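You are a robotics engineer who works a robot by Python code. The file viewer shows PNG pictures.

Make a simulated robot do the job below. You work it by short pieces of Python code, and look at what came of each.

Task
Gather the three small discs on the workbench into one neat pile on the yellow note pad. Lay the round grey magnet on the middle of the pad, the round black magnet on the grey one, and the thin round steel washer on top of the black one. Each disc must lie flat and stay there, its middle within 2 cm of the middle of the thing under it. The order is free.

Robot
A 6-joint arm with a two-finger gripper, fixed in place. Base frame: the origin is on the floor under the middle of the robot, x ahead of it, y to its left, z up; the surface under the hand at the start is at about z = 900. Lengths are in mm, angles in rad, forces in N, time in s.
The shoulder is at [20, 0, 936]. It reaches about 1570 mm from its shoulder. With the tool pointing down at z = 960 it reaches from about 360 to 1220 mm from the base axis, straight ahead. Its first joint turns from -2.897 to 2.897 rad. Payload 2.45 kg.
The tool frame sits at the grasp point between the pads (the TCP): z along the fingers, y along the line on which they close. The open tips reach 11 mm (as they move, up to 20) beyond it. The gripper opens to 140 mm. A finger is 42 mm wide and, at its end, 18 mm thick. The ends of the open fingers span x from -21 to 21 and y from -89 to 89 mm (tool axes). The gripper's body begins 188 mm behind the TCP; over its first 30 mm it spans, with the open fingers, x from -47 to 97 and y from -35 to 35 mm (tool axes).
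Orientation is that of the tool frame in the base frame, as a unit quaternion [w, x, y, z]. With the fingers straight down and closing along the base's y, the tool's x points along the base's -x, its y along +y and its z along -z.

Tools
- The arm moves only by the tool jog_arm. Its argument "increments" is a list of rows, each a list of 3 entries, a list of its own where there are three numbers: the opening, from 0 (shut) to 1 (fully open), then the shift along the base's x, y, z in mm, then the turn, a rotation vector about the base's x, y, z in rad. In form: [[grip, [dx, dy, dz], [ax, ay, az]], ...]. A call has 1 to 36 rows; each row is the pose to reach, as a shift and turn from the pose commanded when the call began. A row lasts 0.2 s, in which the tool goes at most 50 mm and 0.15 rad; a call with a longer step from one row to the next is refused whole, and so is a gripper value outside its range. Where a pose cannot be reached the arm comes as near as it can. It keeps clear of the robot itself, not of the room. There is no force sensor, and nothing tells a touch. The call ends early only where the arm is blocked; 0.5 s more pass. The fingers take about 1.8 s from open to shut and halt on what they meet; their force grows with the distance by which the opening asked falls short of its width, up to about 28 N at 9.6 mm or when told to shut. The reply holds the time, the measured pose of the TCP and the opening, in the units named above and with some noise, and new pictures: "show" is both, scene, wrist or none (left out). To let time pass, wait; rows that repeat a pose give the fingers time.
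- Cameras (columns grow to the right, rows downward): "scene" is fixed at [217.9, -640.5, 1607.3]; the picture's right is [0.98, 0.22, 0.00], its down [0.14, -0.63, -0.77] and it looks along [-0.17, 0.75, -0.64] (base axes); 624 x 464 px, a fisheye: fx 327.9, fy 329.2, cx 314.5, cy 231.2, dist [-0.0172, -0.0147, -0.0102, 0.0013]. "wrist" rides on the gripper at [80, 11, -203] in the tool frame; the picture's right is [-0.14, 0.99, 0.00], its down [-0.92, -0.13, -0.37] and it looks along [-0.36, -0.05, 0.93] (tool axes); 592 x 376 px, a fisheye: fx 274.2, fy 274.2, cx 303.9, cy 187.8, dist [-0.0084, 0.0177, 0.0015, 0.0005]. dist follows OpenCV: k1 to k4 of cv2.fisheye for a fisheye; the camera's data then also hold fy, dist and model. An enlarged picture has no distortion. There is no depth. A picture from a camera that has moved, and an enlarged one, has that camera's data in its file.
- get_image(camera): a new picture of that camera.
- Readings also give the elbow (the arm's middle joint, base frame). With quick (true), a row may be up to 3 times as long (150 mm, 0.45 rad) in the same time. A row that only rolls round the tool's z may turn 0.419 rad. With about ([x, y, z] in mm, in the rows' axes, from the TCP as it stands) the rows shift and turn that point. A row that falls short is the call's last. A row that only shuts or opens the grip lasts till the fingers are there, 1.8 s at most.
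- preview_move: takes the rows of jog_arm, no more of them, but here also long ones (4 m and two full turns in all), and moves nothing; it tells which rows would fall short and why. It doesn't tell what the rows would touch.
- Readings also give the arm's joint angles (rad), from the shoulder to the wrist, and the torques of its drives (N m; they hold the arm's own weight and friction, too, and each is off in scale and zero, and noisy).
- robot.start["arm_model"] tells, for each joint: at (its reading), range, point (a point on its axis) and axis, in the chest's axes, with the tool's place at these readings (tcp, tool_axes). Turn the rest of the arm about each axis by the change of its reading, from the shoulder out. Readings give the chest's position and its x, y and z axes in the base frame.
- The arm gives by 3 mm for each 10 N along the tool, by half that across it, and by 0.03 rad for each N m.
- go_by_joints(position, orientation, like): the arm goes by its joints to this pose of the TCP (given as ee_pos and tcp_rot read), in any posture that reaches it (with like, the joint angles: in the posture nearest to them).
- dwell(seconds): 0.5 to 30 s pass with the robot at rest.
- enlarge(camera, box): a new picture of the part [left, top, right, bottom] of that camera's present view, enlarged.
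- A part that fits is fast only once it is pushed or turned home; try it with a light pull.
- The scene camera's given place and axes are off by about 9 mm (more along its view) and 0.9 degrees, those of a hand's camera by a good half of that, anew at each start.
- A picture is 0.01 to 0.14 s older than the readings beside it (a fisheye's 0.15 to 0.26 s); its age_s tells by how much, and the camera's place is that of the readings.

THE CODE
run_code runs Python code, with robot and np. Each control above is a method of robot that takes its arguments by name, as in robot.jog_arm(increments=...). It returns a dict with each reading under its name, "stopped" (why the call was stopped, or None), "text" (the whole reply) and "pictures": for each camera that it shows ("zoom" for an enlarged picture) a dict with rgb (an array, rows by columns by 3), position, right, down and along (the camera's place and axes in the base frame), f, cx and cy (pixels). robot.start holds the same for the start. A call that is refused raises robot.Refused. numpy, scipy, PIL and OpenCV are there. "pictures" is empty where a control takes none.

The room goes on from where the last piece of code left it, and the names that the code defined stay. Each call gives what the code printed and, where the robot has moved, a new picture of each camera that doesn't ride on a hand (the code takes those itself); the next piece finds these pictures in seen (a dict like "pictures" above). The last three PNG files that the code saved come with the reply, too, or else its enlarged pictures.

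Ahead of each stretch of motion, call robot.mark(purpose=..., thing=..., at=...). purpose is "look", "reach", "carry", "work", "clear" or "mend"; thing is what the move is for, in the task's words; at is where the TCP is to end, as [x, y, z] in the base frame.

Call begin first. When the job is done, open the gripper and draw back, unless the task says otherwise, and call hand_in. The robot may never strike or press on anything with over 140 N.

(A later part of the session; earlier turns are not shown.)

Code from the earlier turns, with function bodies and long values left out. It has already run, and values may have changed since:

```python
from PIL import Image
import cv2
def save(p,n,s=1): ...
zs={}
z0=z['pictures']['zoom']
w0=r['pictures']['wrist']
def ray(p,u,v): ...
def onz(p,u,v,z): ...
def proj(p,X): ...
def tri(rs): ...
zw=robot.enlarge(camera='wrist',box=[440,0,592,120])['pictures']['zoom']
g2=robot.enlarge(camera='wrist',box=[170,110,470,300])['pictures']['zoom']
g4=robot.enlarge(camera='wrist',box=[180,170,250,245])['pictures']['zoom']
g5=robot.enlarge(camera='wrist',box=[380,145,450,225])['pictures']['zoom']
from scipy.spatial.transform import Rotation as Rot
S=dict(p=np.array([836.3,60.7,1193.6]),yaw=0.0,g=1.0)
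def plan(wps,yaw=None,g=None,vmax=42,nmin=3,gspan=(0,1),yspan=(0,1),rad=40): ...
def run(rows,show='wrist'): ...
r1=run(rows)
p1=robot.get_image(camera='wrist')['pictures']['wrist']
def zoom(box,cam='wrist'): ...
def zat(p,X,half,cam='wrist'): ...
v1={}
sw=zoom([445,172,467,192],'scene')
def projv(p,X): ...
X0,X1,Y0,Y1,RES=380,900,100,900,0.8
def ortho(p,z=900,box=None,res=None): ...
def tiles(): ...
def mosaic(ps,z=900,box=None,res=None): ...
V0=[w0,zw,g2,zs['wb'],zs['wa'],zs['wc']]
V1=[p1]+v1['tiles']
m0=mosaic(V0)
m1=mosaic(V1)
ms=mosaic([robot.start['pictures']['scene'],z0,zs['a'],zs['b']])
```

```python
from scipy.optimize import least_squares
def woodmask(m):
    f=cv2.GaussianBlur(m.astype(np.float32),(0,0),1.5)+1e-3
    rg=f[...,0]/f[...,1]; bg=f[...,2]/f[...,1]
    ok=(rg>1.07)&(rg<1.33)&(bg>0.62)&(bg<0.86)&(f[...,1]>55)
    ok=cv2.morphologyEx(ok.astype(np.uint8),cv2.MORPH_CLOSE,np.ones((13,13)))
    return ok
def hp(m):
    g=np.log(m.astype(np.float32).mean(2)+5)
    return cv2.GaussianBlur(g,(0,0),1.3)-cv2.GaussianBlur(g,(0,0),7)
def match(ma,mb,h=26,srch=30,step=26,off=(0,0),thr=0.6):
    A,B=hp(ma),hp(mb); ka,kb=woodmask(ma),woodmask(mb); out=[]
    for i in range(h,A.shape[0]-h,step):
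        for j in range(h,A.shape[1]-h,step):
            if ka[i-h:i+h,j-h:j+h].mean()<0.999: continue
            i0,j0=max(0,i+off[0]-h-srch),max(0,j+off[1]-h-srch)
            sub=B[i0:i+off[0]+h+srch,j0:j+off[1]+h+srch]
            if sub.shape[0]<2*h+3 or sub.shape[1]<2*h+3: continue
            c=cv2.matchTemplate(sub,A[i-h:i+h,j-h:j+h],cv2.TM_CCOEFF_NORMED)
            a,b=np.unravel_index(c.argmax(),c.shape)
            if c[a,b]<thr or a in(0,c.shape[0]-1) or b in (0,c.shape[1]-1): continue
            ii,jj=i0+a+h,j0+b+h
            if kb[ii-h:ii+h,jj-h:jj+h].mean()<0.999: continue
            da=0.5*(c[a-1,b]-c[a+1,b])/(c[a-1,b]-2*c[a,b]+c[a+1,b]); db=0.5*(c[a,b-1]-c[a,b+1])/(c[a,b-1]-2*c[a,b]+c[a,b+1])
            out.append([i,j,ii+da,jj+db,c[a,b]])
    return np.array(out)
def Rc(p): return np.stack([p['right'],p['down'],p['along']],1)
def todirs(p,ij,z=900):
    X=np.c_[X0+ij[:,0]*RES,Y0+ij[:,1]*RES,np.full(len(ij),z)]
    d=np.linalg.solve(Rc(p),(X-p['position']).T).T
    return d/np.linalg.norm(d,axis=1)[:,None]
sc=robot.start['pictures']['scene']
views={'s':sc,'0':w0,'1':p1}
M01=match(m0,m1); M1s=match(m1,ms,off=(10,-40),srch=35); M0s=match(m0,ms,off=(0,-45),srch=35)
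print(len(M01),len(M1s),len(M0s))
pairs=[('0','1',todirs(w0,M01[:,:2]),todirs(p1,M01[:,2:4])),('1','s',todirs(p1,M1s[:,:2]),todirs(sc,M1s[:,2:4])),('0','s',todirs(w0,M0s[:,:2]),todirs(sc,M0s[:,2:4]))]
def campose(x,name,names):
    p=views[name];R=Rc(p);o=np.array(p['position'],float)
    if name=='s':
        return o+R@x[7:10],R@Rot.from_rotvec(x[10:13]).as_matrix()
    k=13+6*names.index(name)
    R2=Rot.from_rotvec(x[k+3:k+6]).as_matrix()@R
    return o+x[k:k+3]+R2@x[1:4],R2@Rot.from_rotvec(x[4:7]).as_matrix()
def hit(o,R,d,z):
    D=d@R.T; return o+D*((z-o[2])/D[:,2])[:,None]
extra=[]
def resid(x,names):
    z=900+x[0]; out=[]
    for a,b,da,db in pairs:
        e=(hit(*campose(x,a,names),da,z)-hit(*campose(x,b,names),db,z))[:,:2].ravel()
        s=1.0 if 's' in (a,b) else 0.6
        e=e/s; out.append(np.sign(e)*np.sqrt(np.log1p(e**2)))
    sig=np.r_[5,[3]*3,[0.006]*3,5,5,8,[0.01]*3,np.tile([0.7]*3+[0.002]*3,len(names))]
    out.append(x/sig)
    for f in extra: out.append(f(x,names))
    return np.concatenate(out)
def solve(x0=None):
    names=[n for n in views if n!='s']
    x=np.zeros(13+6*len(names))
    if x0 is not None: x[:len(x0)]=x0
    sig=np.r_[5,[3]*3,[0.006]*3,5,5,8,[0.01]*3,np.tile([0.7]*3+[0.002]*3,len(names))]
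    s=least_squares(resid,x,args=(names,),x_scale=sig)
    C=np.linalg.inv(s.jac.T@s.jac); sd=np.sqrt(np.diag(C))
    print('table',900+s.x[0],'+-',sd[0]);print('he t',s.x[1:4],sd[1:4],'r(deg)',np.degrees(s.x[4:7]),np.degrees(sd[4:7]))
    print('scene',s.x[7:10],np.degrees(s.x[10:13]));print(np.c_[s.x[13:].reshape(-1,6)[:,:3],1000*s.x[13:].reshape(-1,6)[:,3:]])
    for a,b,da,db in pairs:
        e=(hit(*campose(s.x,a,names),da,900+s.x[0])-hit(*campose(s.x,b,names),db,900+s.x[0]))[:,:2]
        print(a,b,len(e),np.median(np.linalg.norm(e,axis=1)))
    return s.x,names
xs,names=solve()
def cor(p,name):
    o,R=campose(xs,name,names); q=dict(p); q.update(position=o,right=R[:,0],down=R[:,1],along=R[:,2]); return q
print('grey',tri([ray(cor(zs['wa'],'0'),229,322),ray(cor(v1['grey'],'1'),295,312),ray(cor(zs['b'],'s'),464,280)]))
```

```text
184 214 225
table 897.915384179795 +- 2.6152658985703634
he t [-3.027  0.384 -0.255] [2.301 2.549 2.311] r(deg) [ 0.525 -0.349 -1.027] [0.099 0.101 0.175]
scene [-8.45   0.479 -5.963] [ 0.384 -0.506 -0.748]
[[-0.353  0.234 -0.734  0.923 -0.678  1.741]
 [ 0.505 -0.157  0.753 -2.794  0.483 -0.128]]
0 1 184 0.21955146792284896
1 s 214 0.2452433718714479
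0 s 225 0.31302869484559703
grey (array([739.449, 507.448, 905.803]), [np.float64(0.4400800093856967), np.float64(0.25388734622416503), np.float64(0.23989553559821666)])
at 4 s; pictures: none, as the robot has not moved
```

```python
def toolframe(r):
    q=r['tcp_rot']; return np.array(r['ee_pos'],float),Rot.from_quat([q[1],q[2],q[3],q[0]]).as_matrix()
for r_,p_ in ((robot.start,w0),(r1,p1)):
    t,R=toolframe(r_); print(R.T@(p_['position']-t)); print(R.T@Rc(p_))
def edge_pts(p,c,rad,angs,span=0.3):
    f=cv2.GaussianBlur(p['rgb'].astype(np.float32),(0,0),1.0); v=(f[...,2]+1)/(f[...,1]+1)
    from scipy.ndimage import map_coordinates
    out=[]
    for a in np.radians(angs):
        rr=np.arange(rad*(1-span),rad*(1+span),0.25); u=c[0]+rr*np.cos(a); w=c[1]-rr*np.sin(a)
        s=map_coordinates(f[...,2],[w,u],order=1); g=np.gradient(cv2.GaussianBlur(s.reshape(1,-1),(0,0),3).ravel())
        k=g.argmax(); out.append((u[k],w[k]))
    return np.array(out)
def cone(p,pts):
    D=np.c_[(pts[:,0]-p['cx'])/p['f'],(pts[:,1]-p['cy'])/p['f'],np.ones(len(pts))];D/=np.linalg.norm(D,axis=1)[:,None]
    n=np.linalg.lstsq(D,np.ones(len(D)),rcond=None)[0]; a=np.arccos(1/np.linalg.norm(n)); n/=np.linalg.norm(n)
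    return n,a,np.std(np.arccos(D@n)-a)*p['f']
tips={}
tips['0L']=cone(g4,edge_pts(g4,(255,175),122,np.arange(45,170,4)))
tips['0R']=cone(g5,edge_pts(g5,(238,195),120,np.arange(25,150,4)))
tips['1L']=cone(v1['fing'],edge_pts(v1['fing'],(184/1.5,407/1.5),47,np.arange(35,165,4)))
tips['1R']=cone(v1['fing'],edge_pts(v1['fing'],(675/1.5,352/1.5),49,np.arange(25,160,4)))
t,R=toolframe(r1); Rn=R.T@Rc(p1); on=R.T@(p1['position']-t)
Rt=Rn@Rot.from_rotvec(xs[4:7]).as_matrix()
for k,(n,a,e) in tips.items():
    print(k,n,'dist/r',1/np.sin(a),e,'centre r=9:',on+Rt@n*9/np.sin(a),' raw',on+Rn@n*9/np.sin(a))
```

```text
[  80.7   11.9 -204.8]
[[-0.139 -0.921 -0.365]
 [ 0.99  -0.129 -0.051]
 [-0.    -0.368  0.93 ]]
[  80.306   12.08  -203.419]
[[-0.14  -0.921 -0.364]
 [ 0.99  -0.132 -0.048]
 [-0.003 -0.367  0.93 ]]
0L [-0.343  0.013  0.939] dist/r 18.56452405053042 0.0968429904943469 centre r=9: [ 29.908 -53.459 -58.231]  raw [ 29.289 -52.618 -58.07 ]
0R [ 0.375 -0.074  0.924] dist/r 20.132348832902796 6.04554929954378 centre r=9: [ 24.801  72.019 -41.686]  raw [ 22.195  72.943 -42.951]
1L [-0.176 -0.02   0.984] dist/r 18.28750654068515 0.09004979294210053 centre r=9: [ 29.636 -24.88  -51.252]  raw [ 28.529 -23.973 -51.407]
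1R [ 0.202 -0.062  0.977] dist/r 18.023791644211872 0.06649900817539595 centre r=9: [ 29.369  37.238 -51.478]  raw [ 27.369  38.128 -52.313]
at 4 s; pictures: none, as the robot has not moved
```

```python
scc=cor(sc,'s')
s1=zat(scc,[748,505,1035],18,'scene'); save(s1,'a.png',1.5)
print({k:v for k,v in s1.items() if k in('f','cx','cy')})
v1['fL']=zoom([228,160,288,235]); v1['fR']=zoom([330,150,390,228]); save(v1['fL'],'b.png',1.5); save(v1['fR'],'c.png',1.5)
for q in (v1['fL'],v1['fR']): print({k:v for k,v in q.items() if k in('f','cx','cy')})
```

```text
{'f': 2327.8, 'cx': -1312.7, 'cy': 698.2}
{'f': 2092.0, 'cx': 657.1, 'cy': 218.3}
{'f': 1996.6, 'cx': -126.3, 'cy': 286.5}
at 4 s; pictures: a.png, b.png, c.png
```

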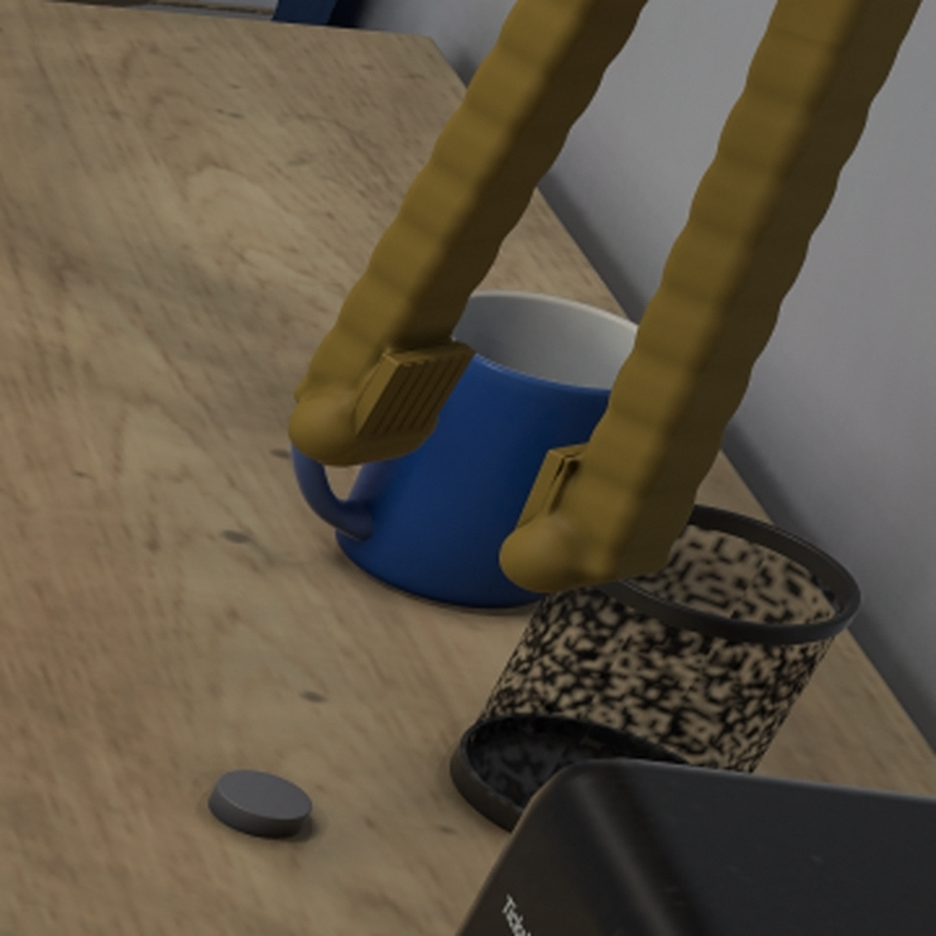

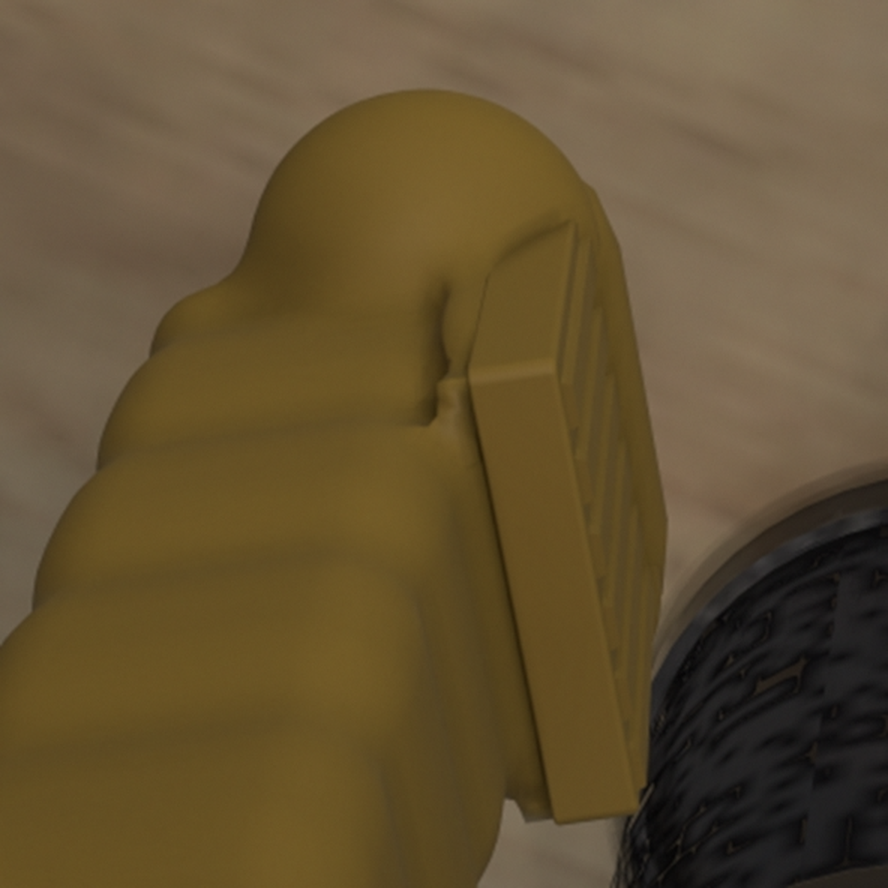

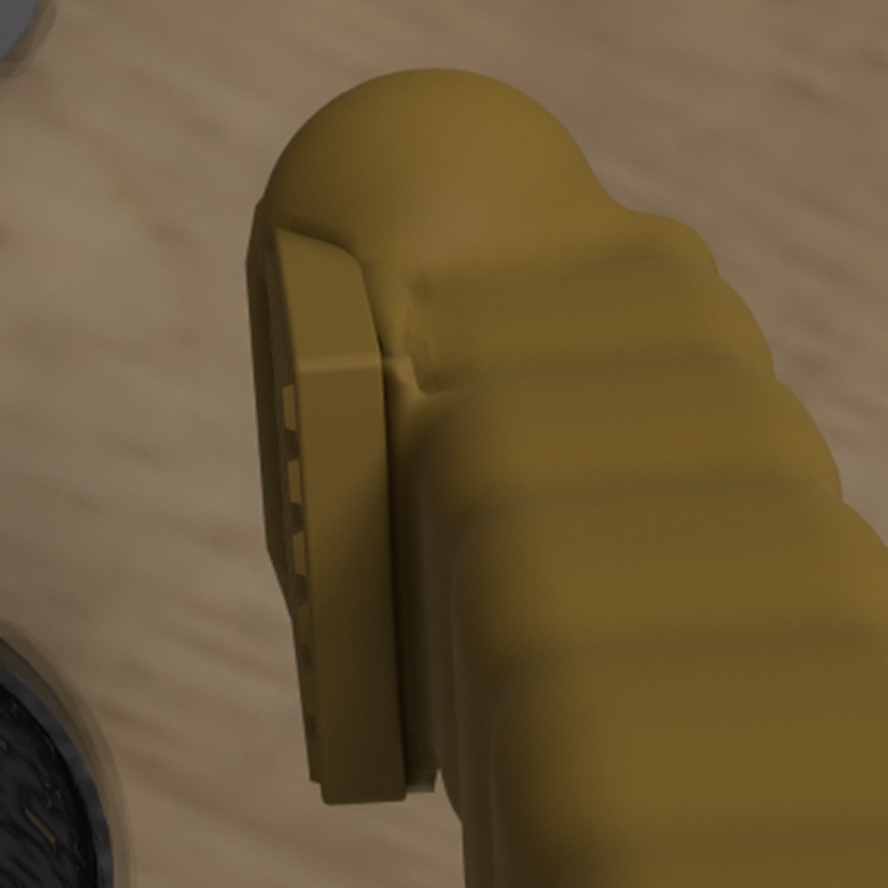

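```python
t,R=toolframe(r1); print(t)
t=S['p']*0.5+t*0.5; R=Rot.from_rotvec([0,0,S['yaw']]).as_matrix()@np.diag([-1,1,-1.])
sc1=cor(s1,'s'); fL=cor(v1['fL'],'1'); fR=cor(v1['fR'],'1')
def tt(a,b,pb):
    X,e=tri([ray(sc1,a[0]/1.5,a[1]/1.5),ray(pb,b[0]/1.5,b[1]/1.5)]); return R.T@(X-t),np.round(e,2),X[2]-900-xs[0]
print('R near',tt((398,363),(299,360),fR)); print('R far',tt((474,349),(324,803),fR)); print('R low',tt((355,436),(276,229),fR))
print('L near',tt((550,449),(555,368),fL))
for nm,c in (('1R',(324,429)),('1L',(537,555))):
    o,Rr=campose(xs,'1',names); X,e=tri([ray(sc1,c[0]/1.5,c[1]/1.5),(o,Rr@tips[nm][0])]); print(nm,R.T@(X-t),e,'r',np.linalg.norm(X-o)*np.sin(tips[nm][1]))
# overlay of the nominal tip box
im=np.array(Image.fromarray(s1['rgb']).resize((1872,1872),Image.LANCZOS))
for sy in(-1,1):
    for zz,col in ((19,(255,0,0)),(0,(0,255,0))):
        P=[proj(sc1,t+R@np.array([x,sy*y,zz]))*3+1 for x,y in((21,30),(-21,30),(-21,48),(21,48))]
        cv2.polylines(im,[np.int32(P)],True,col,1)
Image.fromarray(im[600:1300,500:1500]).save('a.png')
```

```text
[ 749.4  504.9 1039.5]
R near (array([ 12.209,  28.62 , -24.288]), array([0.53, 0.53]), np.float64(166.1225046169036))
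R far (array([-19.5  ,  28.398, -24.267]), array([0.3, 0.3]), np.float64(166.10200014965721))
R low (array([12.144, 30.953,  3.865]), array([0.42, 0.42]), np.float64(137.9694785363754))
L near (array([ 11.48 , -29.705, -24.043]), array([0.58, 0.58]), np.float64(165.87726573464397))
1R [ 9.069 43.275  8.6  ] [np.float64(0.41705432799211767), np.float64(0.41704908899532195)] r 12.59448040158235
1L [ 10.192 -42.873   6.873] [np.float64(0.9053990555556759), np.float64(0.9053590862380937)] r 12.473307233341343
at 4 s; pictures: a.png
```

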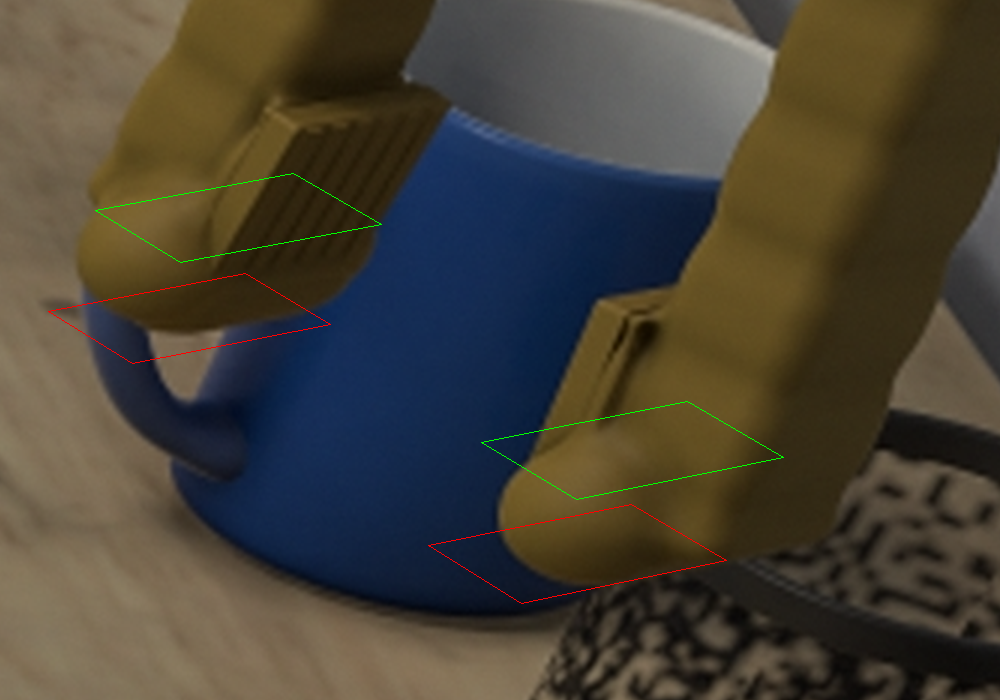

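```python
reads={'0':robot.start,'1':r1}
CAM_T=np.array([80.3,11.5,-203.3])
def toolnom(name):
    # tool pose that goes with the picture's camera data
    p=views[name]; R=Rc(p)@np.linalg.inv(RN); U,_,Vt=np.linalg.svd(R); R=U@Vt
    return p['position']-R@CAM_T,R
a=np.array([-0.364,-0.0505,0.93]); rr=np.array([-0.1385,0.9904,0]); a/=np.linalg.norm(a); rr-=a*(a@rr); rr/=np.linalg.norm(rr); RN=np.stack([rr,np.cross(a,rr),a],1)
for n in '01': print(toolnom(n)[0],reads[n]['ee_pos'])
TN={}
def toolpose(x,name,names):
    if name not in TN: TN[name]=toolnom(name)
    t,R=TN[name]; k=13+6*names.index(name)
    return t+x[k:k+3],Rot.from_rotvec(x[k+3:k+6]).as_matrix()@R
def campose(x,name,names):
    if name=='s':
        p=views[name];R=Rc(p);o=np.array(p['position'],float)
        return o+R@x[7:10],R@Rot.from_rotvec(x[10:13]).as_matrix()
    t,R=toolpose(x,name,names)
    return t+R@(CAM_T+x[1:4]),R@RN@Rot.from_rotvec(x[4:7]).as_matrix()
def cd(p,u,v): d=np.array([(u-p['cx'])/p['f'],(v-p['cy'])/p['f'],1]); return d/np.linalg.norm(d)
FO=[(cd(s1,a[0]/1.5,a[1]/1.5),cd(p,b[0]/1.5,b[1]/1.5)) for a,b,p in (((398,363),(299,360),v1['fR']),((474,349),(324,803),v1['fR']),((550,449),(555,368),v1['fL']))]
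def fingpts(x,names):
    os,Rs=campose(x,'s',names);o,R=campose(x,'1',names);t,Rt=toolpose(x,'1',names)
    return np.array([Rt.T@(tri([(os,Rs@a),(o,R@b)])[0]-t) for a,b in FO])
def fres(x,names):
    P=fingpts(x,names); return np.array([(P[0,0]+P[1,0])/2/0.5,(P[0,1]+P[2,1])/2/0.5])
extra=[fres]
xs,names=solve(); print(fingpts(xs,names))
def T(*obs): 
    X,e=tri([ray(cor(p,n),u,v) for p,n,u,v in obs]); return X,np.round(e,2),round(X[2]-900-xs[0],2)
print('grey',T((zs['wa'],'0',229,322),(v1['grey'],'1',295,312),(zs['b'],'s',464,280)))
print('black',T((zs['wb'],'0',395,496),(v1['bw'],'1',198,462),(zs['a'],'s',404,303)))
print('washer',T((zs['wb'],'0',405,368),(v1['w'],'1',442/1.5,466/1.5),(zs['a'],'s',251,311)))
print('pad1',T((zs['wc'],'0',110,230),(v1['pad'],'1',62,81),(zs['b'],'s',243,396)))
print('pad2',T((zs['wc'],'0',321,237),(v1['pad'],'1',345,299),(zs['b'],'s',243,318)))
print('pad3',T((zs['wb'],'0',122,388),(zs['b'],'s',97,289)))
print('grey dia',np.linalg.norm(onz(cor(v1['grey'],'1'),209,312,906)-onz(cor(v1['grey'],'1'),380,312,906)))
```

```text
[ 836.55    60.465 1194.761] [836.8, 60.1, 1193.2]
[ 748.785  505.725 1039.56 ] [749.4, 504.9, 1039.5]
table 898.4839572312208 +- 2.461981011221535
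he t [ 3.004 -2.712 -0.106] [0.626 0.551 2.377] r(deg) [ 0.545 -0.365 -1.014] [0.098 0.09  0.128]
scene [-10.27   -0.336  -4.081] [ 0.378 -0.493 -0.73 ]
[[-0.224  0.297 -0.733  0.894 -0.921  1.745]
 [ 0.416 -0.233  0.737 -2.603  0.658 -0.098]]
0 1 184 0.2178120187771796
1 s 214 0.2518141818853594
0 s 225 0.31331790476100746
[[ 15.749  29.123 -23.849]
 [-15.92   28.875 -23.953]
 [ 15.091 -29.094 -23.611]]
grey (array([736.635, 506.54 , 906.349]), array([0.44, 0.25, 0.24]), np.float64(7.86))
black (array([640.159, 718.657, 906.039]), array([0.42, 0.73, 0.39]), np.float64(7.55))
washer (array([548.793, 683.367, 908.14 ]), array([0.16, 0.48, 0.58]), np.float64(9.66))
pad1 (array([594.315, 358.981, 908.547]), array([0.35, 0.34, 0.01]), np.float64(10.06))
pad2 (array([606.155, 434.042, 908.432]), array([0.26, 0.28, 0.22]), np.float64(9.95))
pad3 (array([530.768, 445.4  , 907.697]), array([0.5, 0.5]), np.float64(9.21))
grey dia 30.05883977143667
at 4 s; pictures: none, as the robot has not moved
```

```python
robot.mark(purpose='reach',thing='round grey magnet',at=[736.6,506.5,920])
r2=run(plan([[736.4,506.4,990],[736.4,506.4,924]],g=0.33,vmax=28,gspan=(0,0.6)))
p2=robot.get_image(camera='wrist')['pictures']['wrist']; save(p2,'a.png',1.5)
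v2={'fing':zoom([250,130,370,240])}; save(v2['fing'],'b.png',1.5)
v2['s']=zat(cor(sc,'s'),[736,506,915],15,'scene'); save(v2['s'],'c.png',1.5)
```

```text
cmd [736.4 506.4 924. ] 0.55 | ee [736.5, 506.7, 922.6] [-0.002, -0.273, 0.962, -0.001] gap 46.2 stopped None t 5.7
  q [-0.614, 0.532, 0.0, 1.637, 0.0, 0.976, 0.063] tau [6.63, -79.34, 0.75, -26.05, 0.35, -1.02, -0.03]
at 6 s; pictures: scene, a.png, b.png, c.png
```

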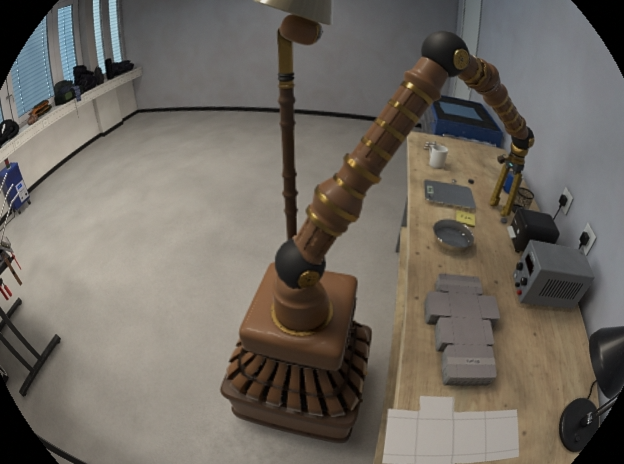

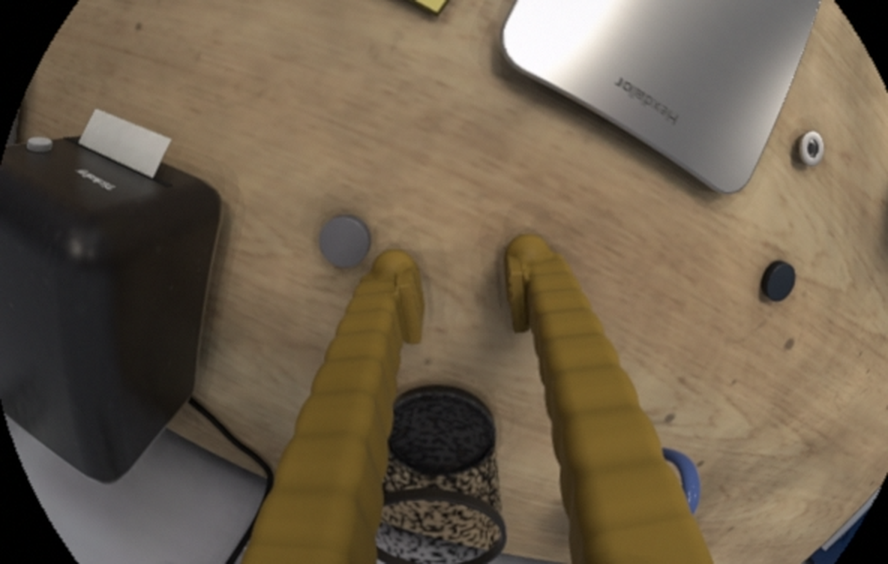

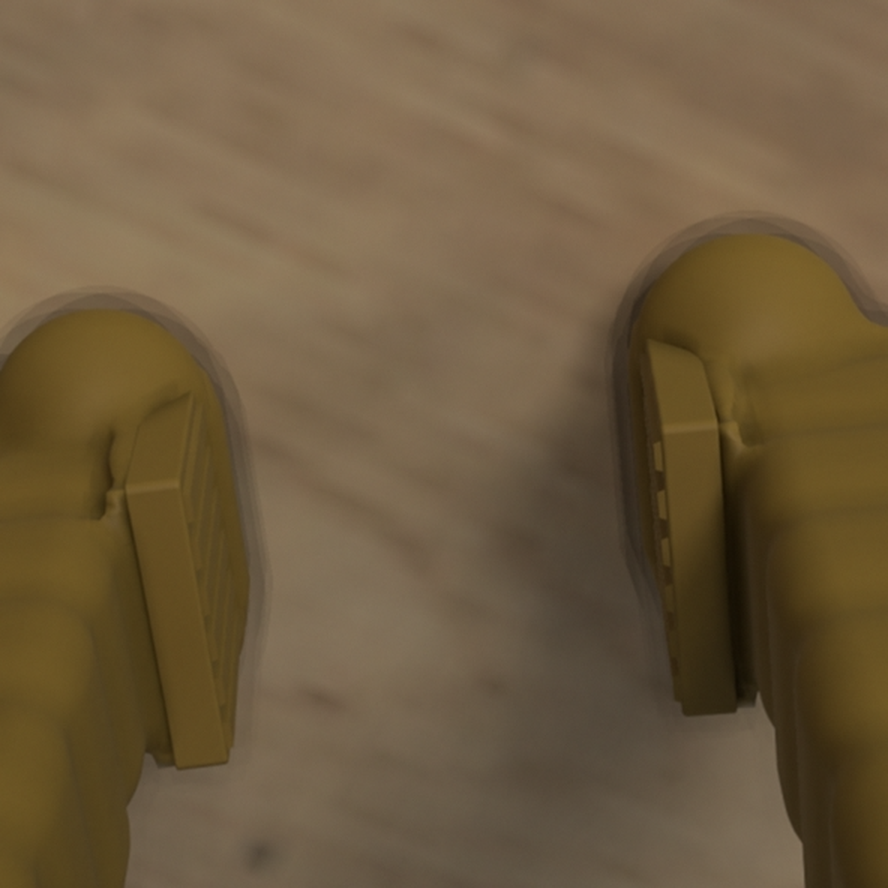

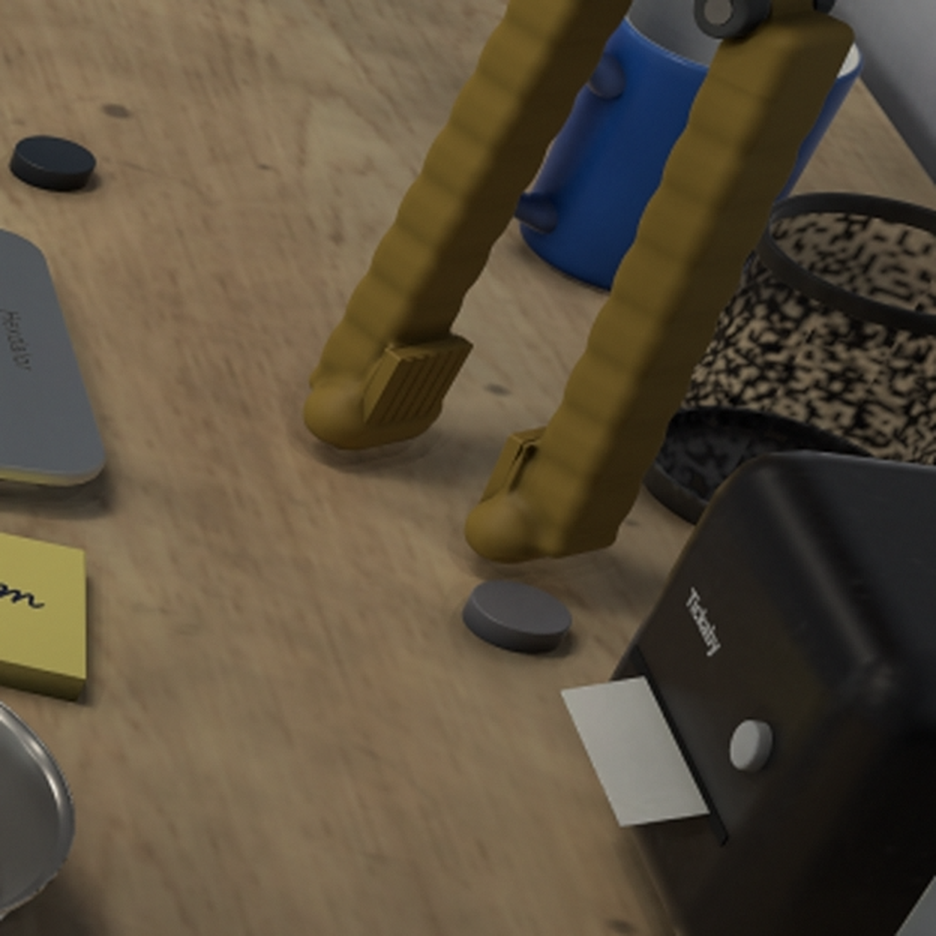

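```python
v2['tiles']=tiles()+[zoom([90,90,230,230])]
m2=mosaic([p2]+v2['tiles'],z=898.5)
def addview(name,p,ps,ref,refname,refp,**kw):
    views[name]=p
    m=mosaic(ps)
    M=match(ref,m,**kw); print('matches',len(M))
    pairs.append((refname,name,todirs(refp,M[:,:2]),todirs(p,M[:,2:4])))
    return m
m2=addview('2',p2,[p2]+v2['tiles'],m1,'1',p1,srch=15)
M=match(m0,m2,srch=30); pairs.append(('0','2',todirs(w0,M[:,:2]),todirs(p2,M[:,2:4])))
xs,names=solve(xs); print(fingpts(xs,names)); print(toolpose(xs,'2',names))
v2['grey']=zoom([205,135,255,185]); save(v2['grey'],'a.png')
print('grey',T((p2,'2',345/1.5,241/1.5),(v2['s'],'s',517/1.5,610/1.5)))
Image.fromarray(mosaic([cor(q,'2') for q in [p2]+v2['tiles']],z=900+xs[0],box=(600,900,300,620),res=0.4)).save('b.png')
pp=robot.get_image(camera='wrist')['pictures']['wrist']; save(pp,'c.png',1.5)
```

```text
matches 178
table 900.1739194792387 +- 2.41618279598825
he t [ 2.756 -2.831  0.626] [0.585 0.525 2.368] r(deg) [ 0.576 -0.349 -1.013] [0.083 0.076 0.113]
scene [-7.624 -1.409 -1.73 ] [ 0.372 -0.504 -0.728]
[[-0.402  0.836 -0.193  0.504 -1.163  1.837]
 [ 0.449 -1.288  1.847 -2.774  0.439  0.051]
 [ 0.1    0.478 -1.688  0.433  0.637 -0.138]]
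0 1 184 0.2173137380206374
1 s 214 0.26221446296060213
0 s 225 0.31695316381599165
1 2 178 0.25478698213937606
0 2 141 0.3300102775349511
[[ 15.874  28.997 -23.825]
 [-15.661  28.747 -23.926]
 [ 15.207 -28.989 -23.565]]
(array([735.76 , 507.009, 924.428]), array([[-0.851, -0.525, -0.004],
       [-0.525,  0.851, -0.   ],
       [ 0.004,  0.002, -1.   ]]))
grey (array([742.538, 435.754, 906.913]), array([0.32, 0.32]), np.float64(6.74))
at 6 s; pictures: a.png, b.png, c.png
```

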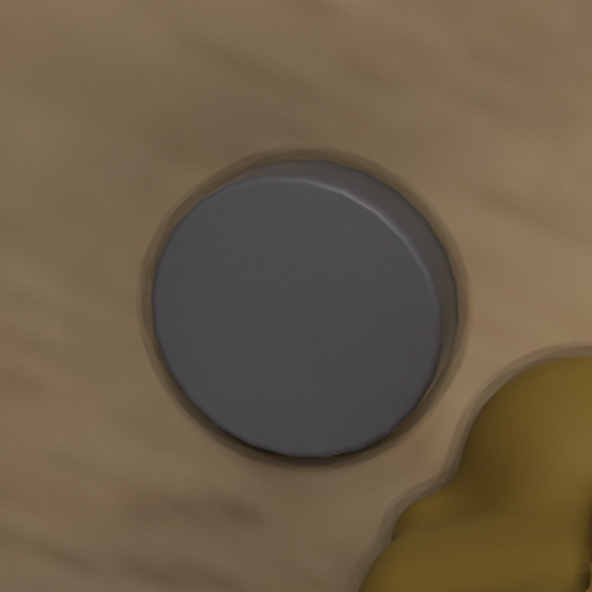

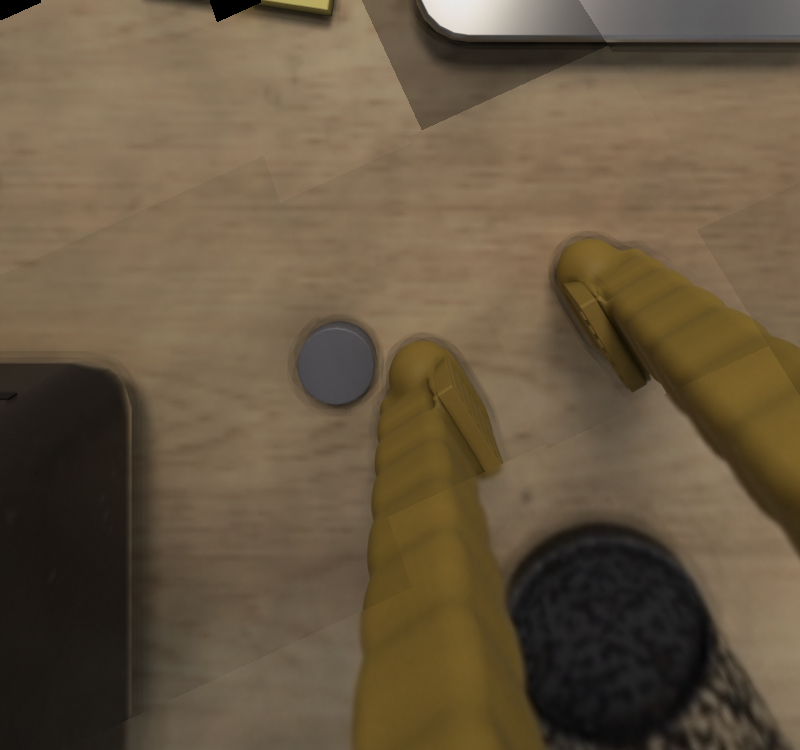

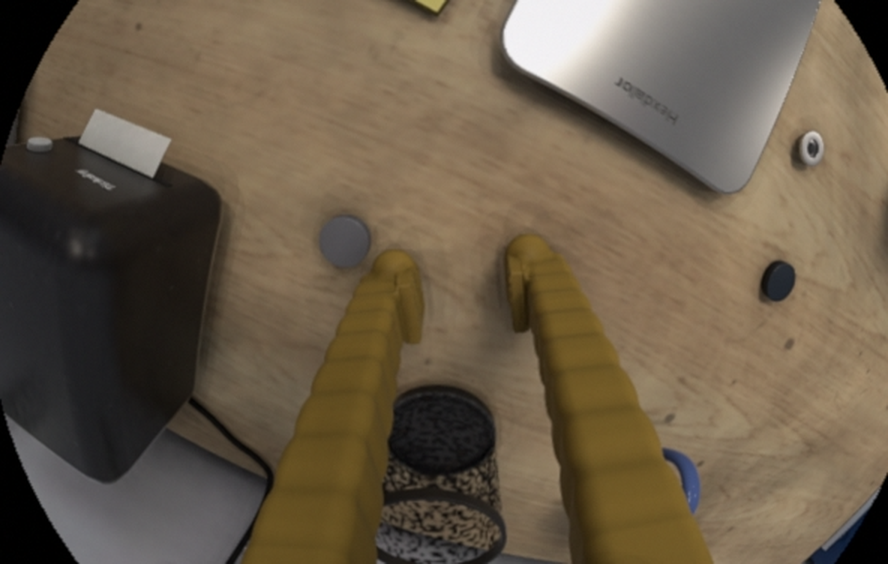

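```python
AM=robot.start['arm_model']
def fk(q):
    t=np.array(AM['tcp'],float);R=np.array(AM['tool_axes'],float).T
    for i in range(6,-1,-1):
        ax=np.array(AM['axis'][i],float)
        if np.linalg.norm(ax)<0.5: continue
        Q=Rot.from_rotvec(ax/np.linalg.norm(ax)*(q[i]-AM['at'][i])).as_matrix(); c=np.array(AM['point'][i])
        t=c+Q@(t-c);R=Q@R
    return t+np.array([0,0,936.]),R
reads['2']=r2
for n in '012':
    r=reads[n]; t,R=fk(r['joint angles'])
    print(n,'cam',toolnom(n)[0],'ee',r['ee_pos'],'fk',t,'fit',toolpose(xs,n,names)[0], 'rot fk-cam',1000*Rot.from_matrix(R@toolnom(n)[1].T).as_rotvec(),'ee-cam',1000*Rot.from_matrix(toolframe(r)[1]@toolnom(n)[1].T).as_rotvec())
print(r2['pictures']['wrist']['position'],p2['position'],pp['position'])
print(r2['text'])
```

```text
0 cam [ 836.55    60.465 1194.761] ee [836.8, 60.1, 1193.2] fk [ 836.439   61.352 1193.61 ] fit [ 836.148   61.301 1194.569] rot fk-cam [0.148 0.229 0.135] ee-cam [0.117 0.748 0.135]
1 cam [ 748.785  505.725 1039.56 ] ee [749.4, 504.9, 1039.5] fk [ 748.659  505.032 1039.982] fit [ 749.234  504.436 1041.407] rot fk-cam [-2.578  0.439  1.165] ee-cam [-2.438 -1.846  2.192]
2 cam [735.659 506.531 926.115] ee [736.5, 506.7, 922.6] fk [736.712 505.282 925.172] fit [735.76  507.009 924.428] rot fk-cam [-1.416 -0.737 -1.633] ee-cam [-2.363 -0.259  0.396]
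[ 662.   474.3 1129.7] [ 662.   474.3 1129.7] [ 662.   474.3 1129.7]
t: 5.7
ee_pos: [736.5, 506.7, 922.6]
tcp_rot: [-0.002, -0.273, 0.962, -0.001]
finger_gap: 46.2
joint angles: [-0.614, 0.532, 0.0, 1.637, 0.0, 0.976, 0.063]
joint torques: [6.63, -79.34, 0.75, -26.05, 0.35, -1.02, -0.03]
elbow: [343.7, 229.6, 1512.3]
joints allow a turn about the tool's z of: [2.793, -2.967]
chest position: [-0.4, 0.5, 936.0]
chest axes: [[1.0, 0.0, -0.0001], [0.0, 1.0, -0.0001], [0.0001, 0.0001, 1.0]]
at 6 s; pictures: none, as the robot has not moved
```

```python
cmds={'0':(np.array([836.3,60.9,1193.7]),0.0),'1':(np.array([748.,505,1040]),0.55),'2':(np.array([736.4,506.4,924]),0.55)}
def setprior(n):
    r=reads[n]; a=toolnom(n); b=toolframe(r); c=fk(r['joint angles'])
    t=(a[0]+b[0]+c[0]+cmds[n][0])/4
    R=Rot.from_matrix(np.array([a[1],b[1],c[1]])).mean().as_matrix()
    TN[n]=(t,R)
for n in '012': setprior(n)
xs,names=solve(xs); print(fingpts(xs,names)); print(toolpose(xs,'2',names)[0])
ZT=900+xs[0]
gq=onz(cor(v2['grey'],'2'),297,317,ZT+7.9); print(gq)
robot.mark(purpose='mend',thing='round grey magnet',at=[gq[0],gq[1],921])
r3=run(plan([[736.4,506.4,952],[gq[0],gq[1],952],[gq[0],gq[1],921]],vmax=20,rad=18))
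p3=robot.get_image(camera='wrist')['pictures']['wrist']; save(p3,'a.png',1.5)
v3={'fing':zoom([250,130,370,240])}; save(v3['fing'],'b.png',1.5)
v3['s']=zat(cor(sc,'s'),[742,436,915],15,'scene'); save(v3['s'],'c.png',1.5)
```

```text
table 899.966853772369 +- 2.415655491530277
he t [ 2.824 -2.945  0.328] [0.585 0.525 2.368] r(deg) [ 0.542 -0.308 -0.968] [0.083 0.076 0.113]
scene [-6.963 -0.969 -0.55 ] [ 0.379 -0.491 -0.73 ]
[[-0.355  0.576 -0.185 -0.321 -1.062  1.963]
 [ 0.75  -1.037  0.91  -2.15   0.589 -0.824]
 [-0.26   0.482 -0.741  0.672  0.841  0.524]]
0 1 184 0.21799644272292856
1 s 214 0.2543242679681203
0 s 225 0.3106677293708138
1 2 178 0.2530990602683255
0 2 141 0.3328681736340514
[[ 15.805  28.984 -24.224]
 [-15.73   28.729 -24.329]
 [ 15.175 -28.979 -23.912]]
[736.058 506.71  923.731]
[743.355 435.35  907.867]
cmd [743.355 435.35  921.   ] 0.55 | ee [744.0, 435.7, 920.2] [-0.002, -0.273, 0.962, -0.001] gap 46.2 stopped None t 8.2
  q [-0.541, 0.496, 0.0, 1.71, 0.0, 0.939, -0.01] tau [7.41, -77.42, 0.49, -25.26, 0.33, -0.9, -0.03]
at 8 s; pictures: scene, a.png, b.png, c.png
```

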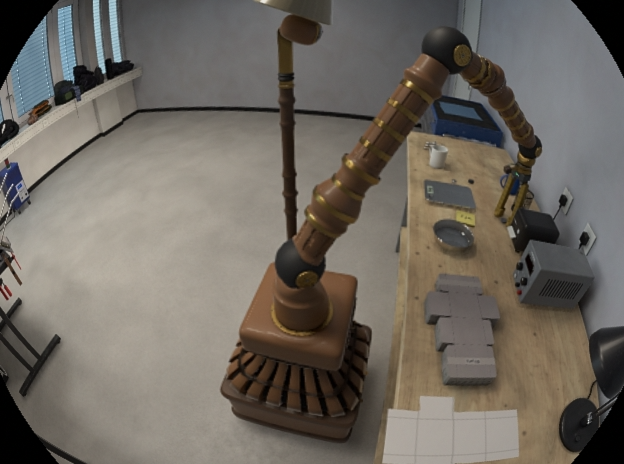

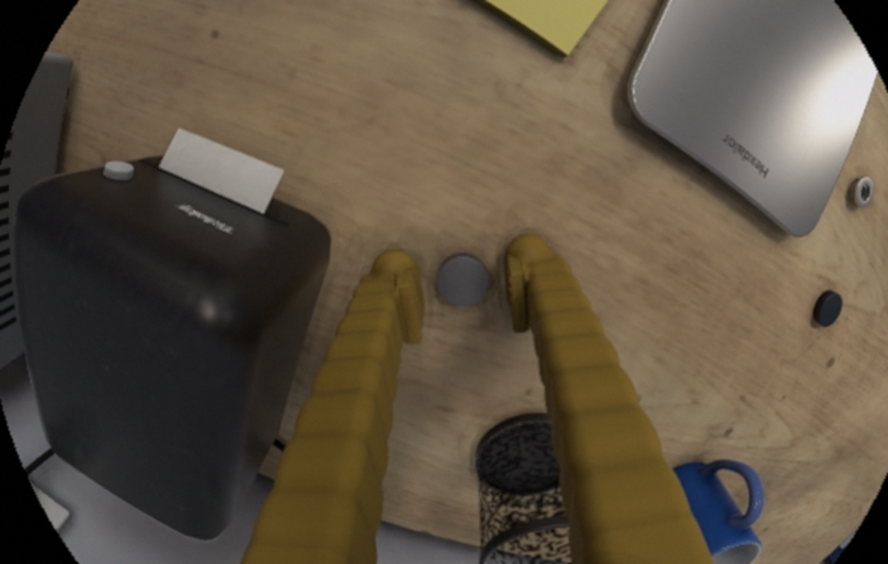

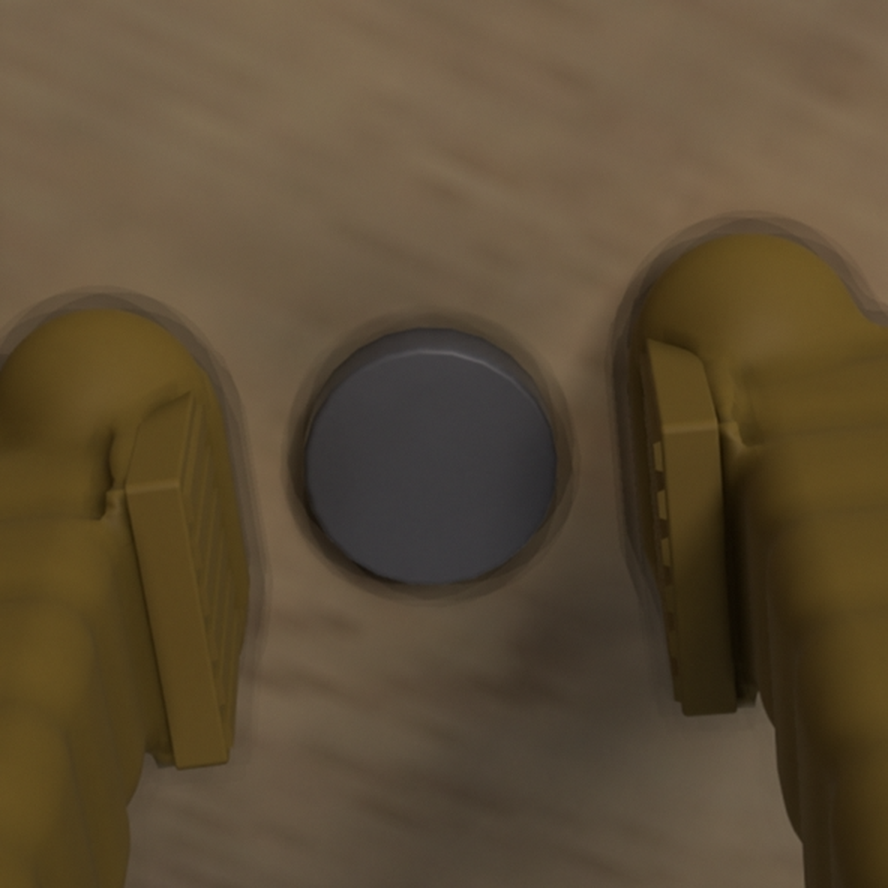

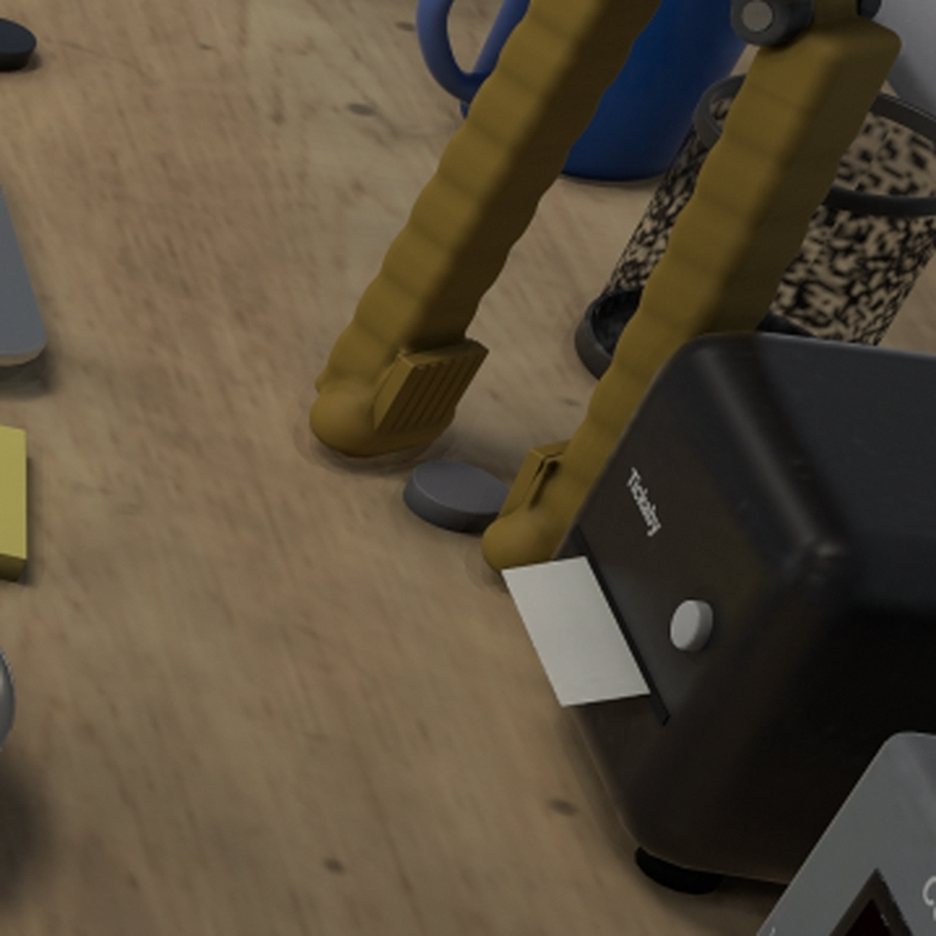

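```python
def register(n,r,p,refs,solve_=True):
    reads[n]=r; cmds[n]=(S['p'].copy(),S['yaw']); views[n]=p; setprior(n)
    tl=tiles()+[zoom([90,90,230,230])]
    m=mosaic([p]+tl); MOS[n]=m; TL[n]=tl
    for k in refs:
        M=match(MOS[k],m,srch=28,step=36,off=(0,0) if k!='s' else (-10,40)); 
        if len(M)>4: pairs.append((k,n,todirs(views[k],M[:,:2]),todirs(p,M[:,2:4])))
MOS={'0':m0,'1':m1,'2':m2,'s':ms}; TL={'1':v1['tiles'],'2':v2['tiles']}
register('3',r3,p3,['1','0'])
xs,names=solve(xs); t,R=toolpose(xs,'3',names); ZT=900+xs[0]
gq=onz(cor(v3['fing'],'3'),431/1.5,467/1.5,ZT+7.9); print(t,t[2]-ZT,R.T@(gq-t))
robot.mark(purpose='reach',thing='round grey magnet',at=list(map(float,S['p'])))
r4=run([[0.16,[0,0,0],[0,0,0]]])
v4={'fing':zoom([250,130,370,240])}; save(v4['fing'],'b.png',1.5)
v4['s']=zat(cor(sc,'s'),[742,436,915],15,'scene'); save(v4['s'],'c.png',1.5)
```

```text
table 900.1742757131983 +- 2.4033212798818524
he t [ 2.661 -3.133  0.461] [0.566 0.512 2.365] r(deg) [ 0.576 -0.261 -0.969] [0.074 0.069 0.108]
scene [-6.65  -1.228 -0.274] [ 0.374 -0.492 -0.723]
[[-0.392  0.624 -0.074 -1.255 -1.399  1.659]
 [ 0.767 -1.288  1.041 -2.661  0.04  -1.136]
 [-0.268  0.224 -0.526  0.195  0.25   0.214]
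 [ 0.024  0.456 -0.464  1.675  2.021  0.973]]
0 1 184 0.21325705007647175
1 s 214 0.2614811730422733
0 s 225 0.3145629172423158
1 2 178 0.2541781957269996
0 2 141 0.32773204414500856
1 3 73 0.2247363974284778
0 3 74 0.280322107371729
[743.797 435.694 920.58 ] 20.406198592091982 [ 0.59  -0.111 12.509]
cmd [743.355 435.35  921.   ] 0.55 | ee [744.0, 435.7, 923.6] [-0.001, -0.273, 0.962, 0.0] gap 26.7 stopped None t 9.1
  q [-0.541, 0.494, 0.0, 1.709, 0.003, 0.942, -0.012] tau [8.94, -68.36, 0.53, -21.08, -0.05, -1.2, -0.04]
at 9 s; pictures: scene, b.png, c.png
```

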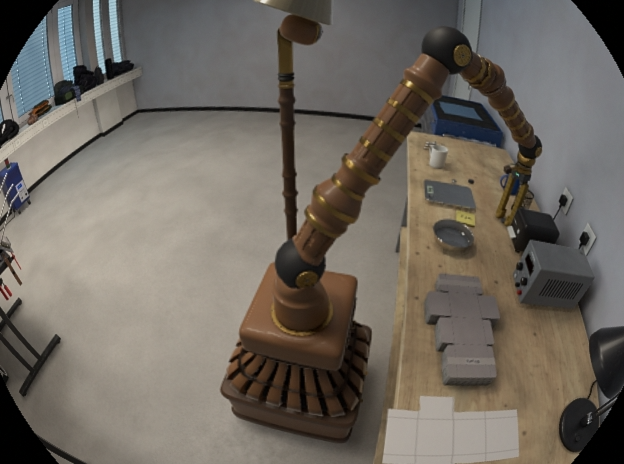

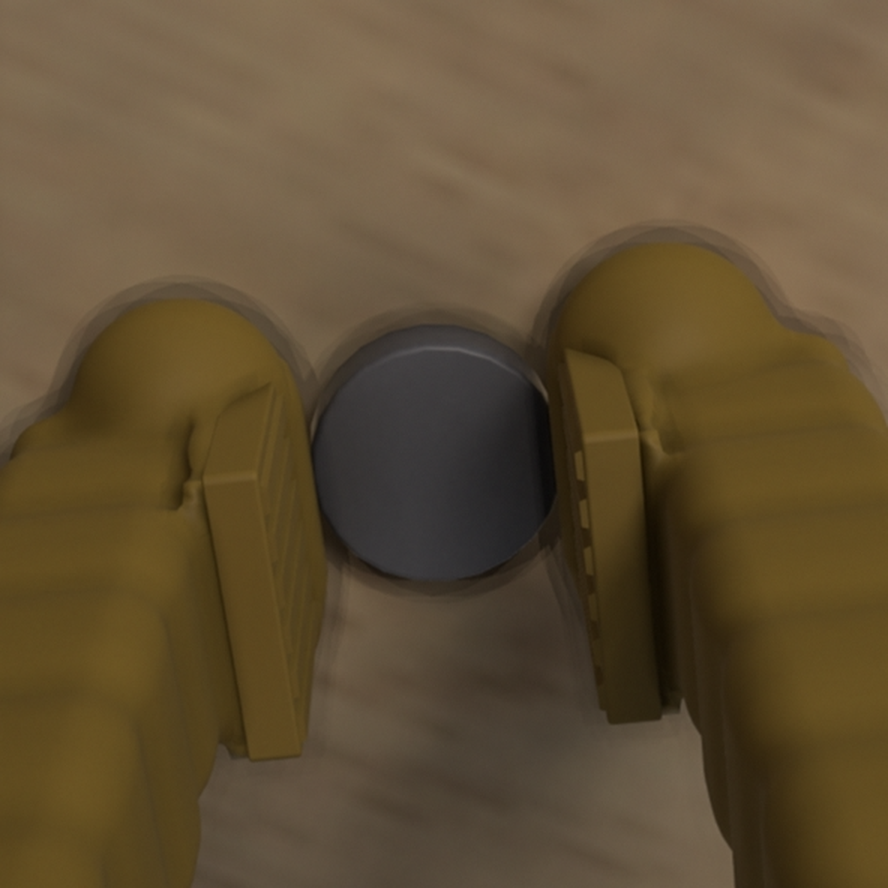

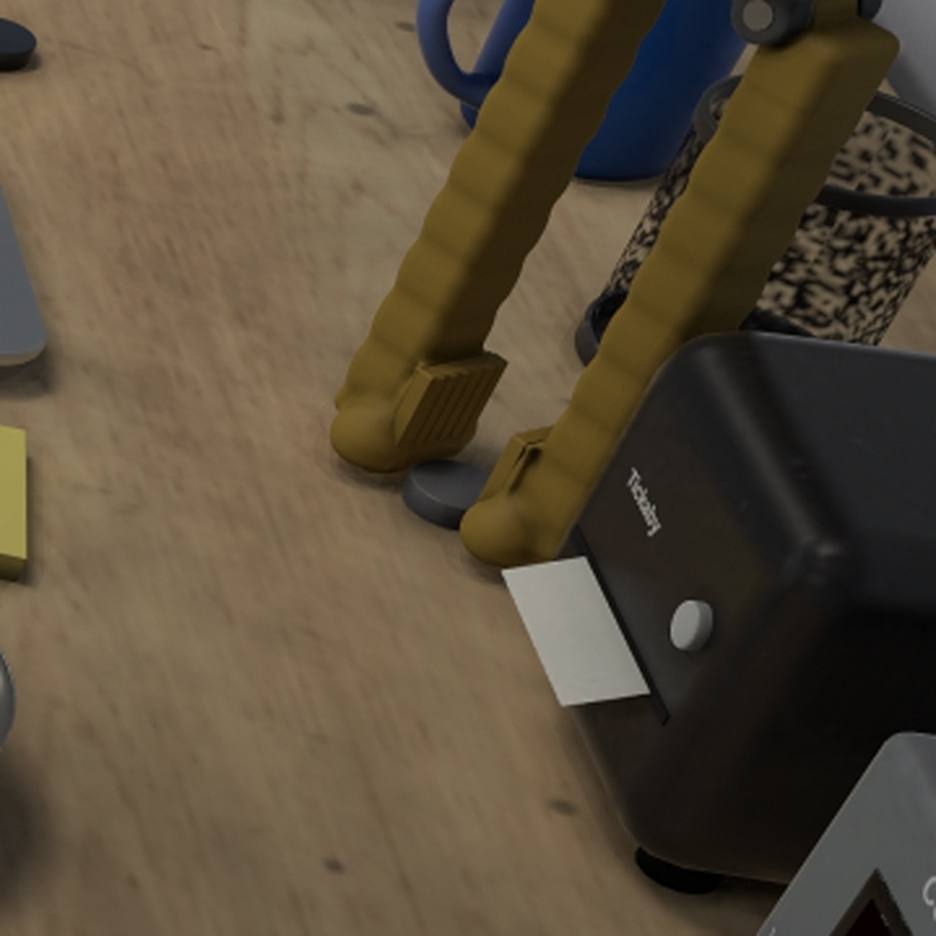

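```python
p4=robot.get_image(camera='wrist')['pictures']['wrist']
def localfit(p,ps,refs,t0=None,R0=None,name='tmp'):
    # tool pose of a view from the wood grain alone, other parameters fixed
    m=mosaic(ps); obs=[];pts=[]
    for k in refs:
        M=match(MOS[k],m,srch=25,step=26)
        if len(M)==0: continue
        pts.append(hit(*campose(xs,k,names),todirs(views[k],M[:,:2]),ZT)); obs.append(todirs(p,M[:,2:4]))
    pts=np.vstack(pts);obs=np.vstack(obs)
    t0=S['p']; R0=Rot.from_rotvec([0,0,S['yaw']]).as_matrix()@np.diag([-1,1,-1.])
    def pose(y):
        R=Rot.from_rotvec(y[3:]/1000).as_matrix()@R0; t=t0+y[:3]
        return t,R,t+R@(CAM_T+xs[1:4]),R@RN@Rot.from_rotvec(xs[4:7]).as_matrix()
    s=least_squares(lambda y:np.r_[(hit(*pose(y)[2:],obs,ZT)-pts)[:,:2].ravel(),y[3:]*0.03],np.zeros(6),loss='cauchy',f_scale=0.4)
    t,R,o,Rc_=pose(s.x); print('n',len(pts),'tcp',t,'rot mrad',s.x[3:],'med',np.median(np.abs(s.fun)))
    def c(q): q=dict(q); q.update(position=o,right=Rc_[:,0],down=Rc_[:,1],along=Rc_[:,2]); return q
    return t,R,c
tl4=tiles()+[zoom([90,90,230,230])]
t3,R3,c3=localfit(p3,[p3]+TL['3'],['3'])
t4,R4,c4=localfit(p4,[p4]+tl4,['3'])
zz=zoom([275,160,345,215]); save(zz,'a.png',1.5)
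a=np.array(Image.fromarray(v3['s']['rgb'][220:420,180:420]).resize((960,800),Image.LANCZOS)); b=np.array(Image.fromarray(v4['s']['rgb'][220:420,180:420]).resize((960,800),Image.LANCZOS))
Image.fromarray(np.clip(np.hstack([a,b])*1.6,0,255).astype(np.uint8)).save('b.png')
```

```text
n 177 tcp [743.797 435.693 920.578] rot mrad [-1.225  5.17   2.509] med 0.0033002263816115374
n 168 tcp [743.965 435.8   921.484] rot mrad [-0.585  4.976  2.46 ] med 0.08460056343238875
at 9 s; pictures: a.png, b.png
```

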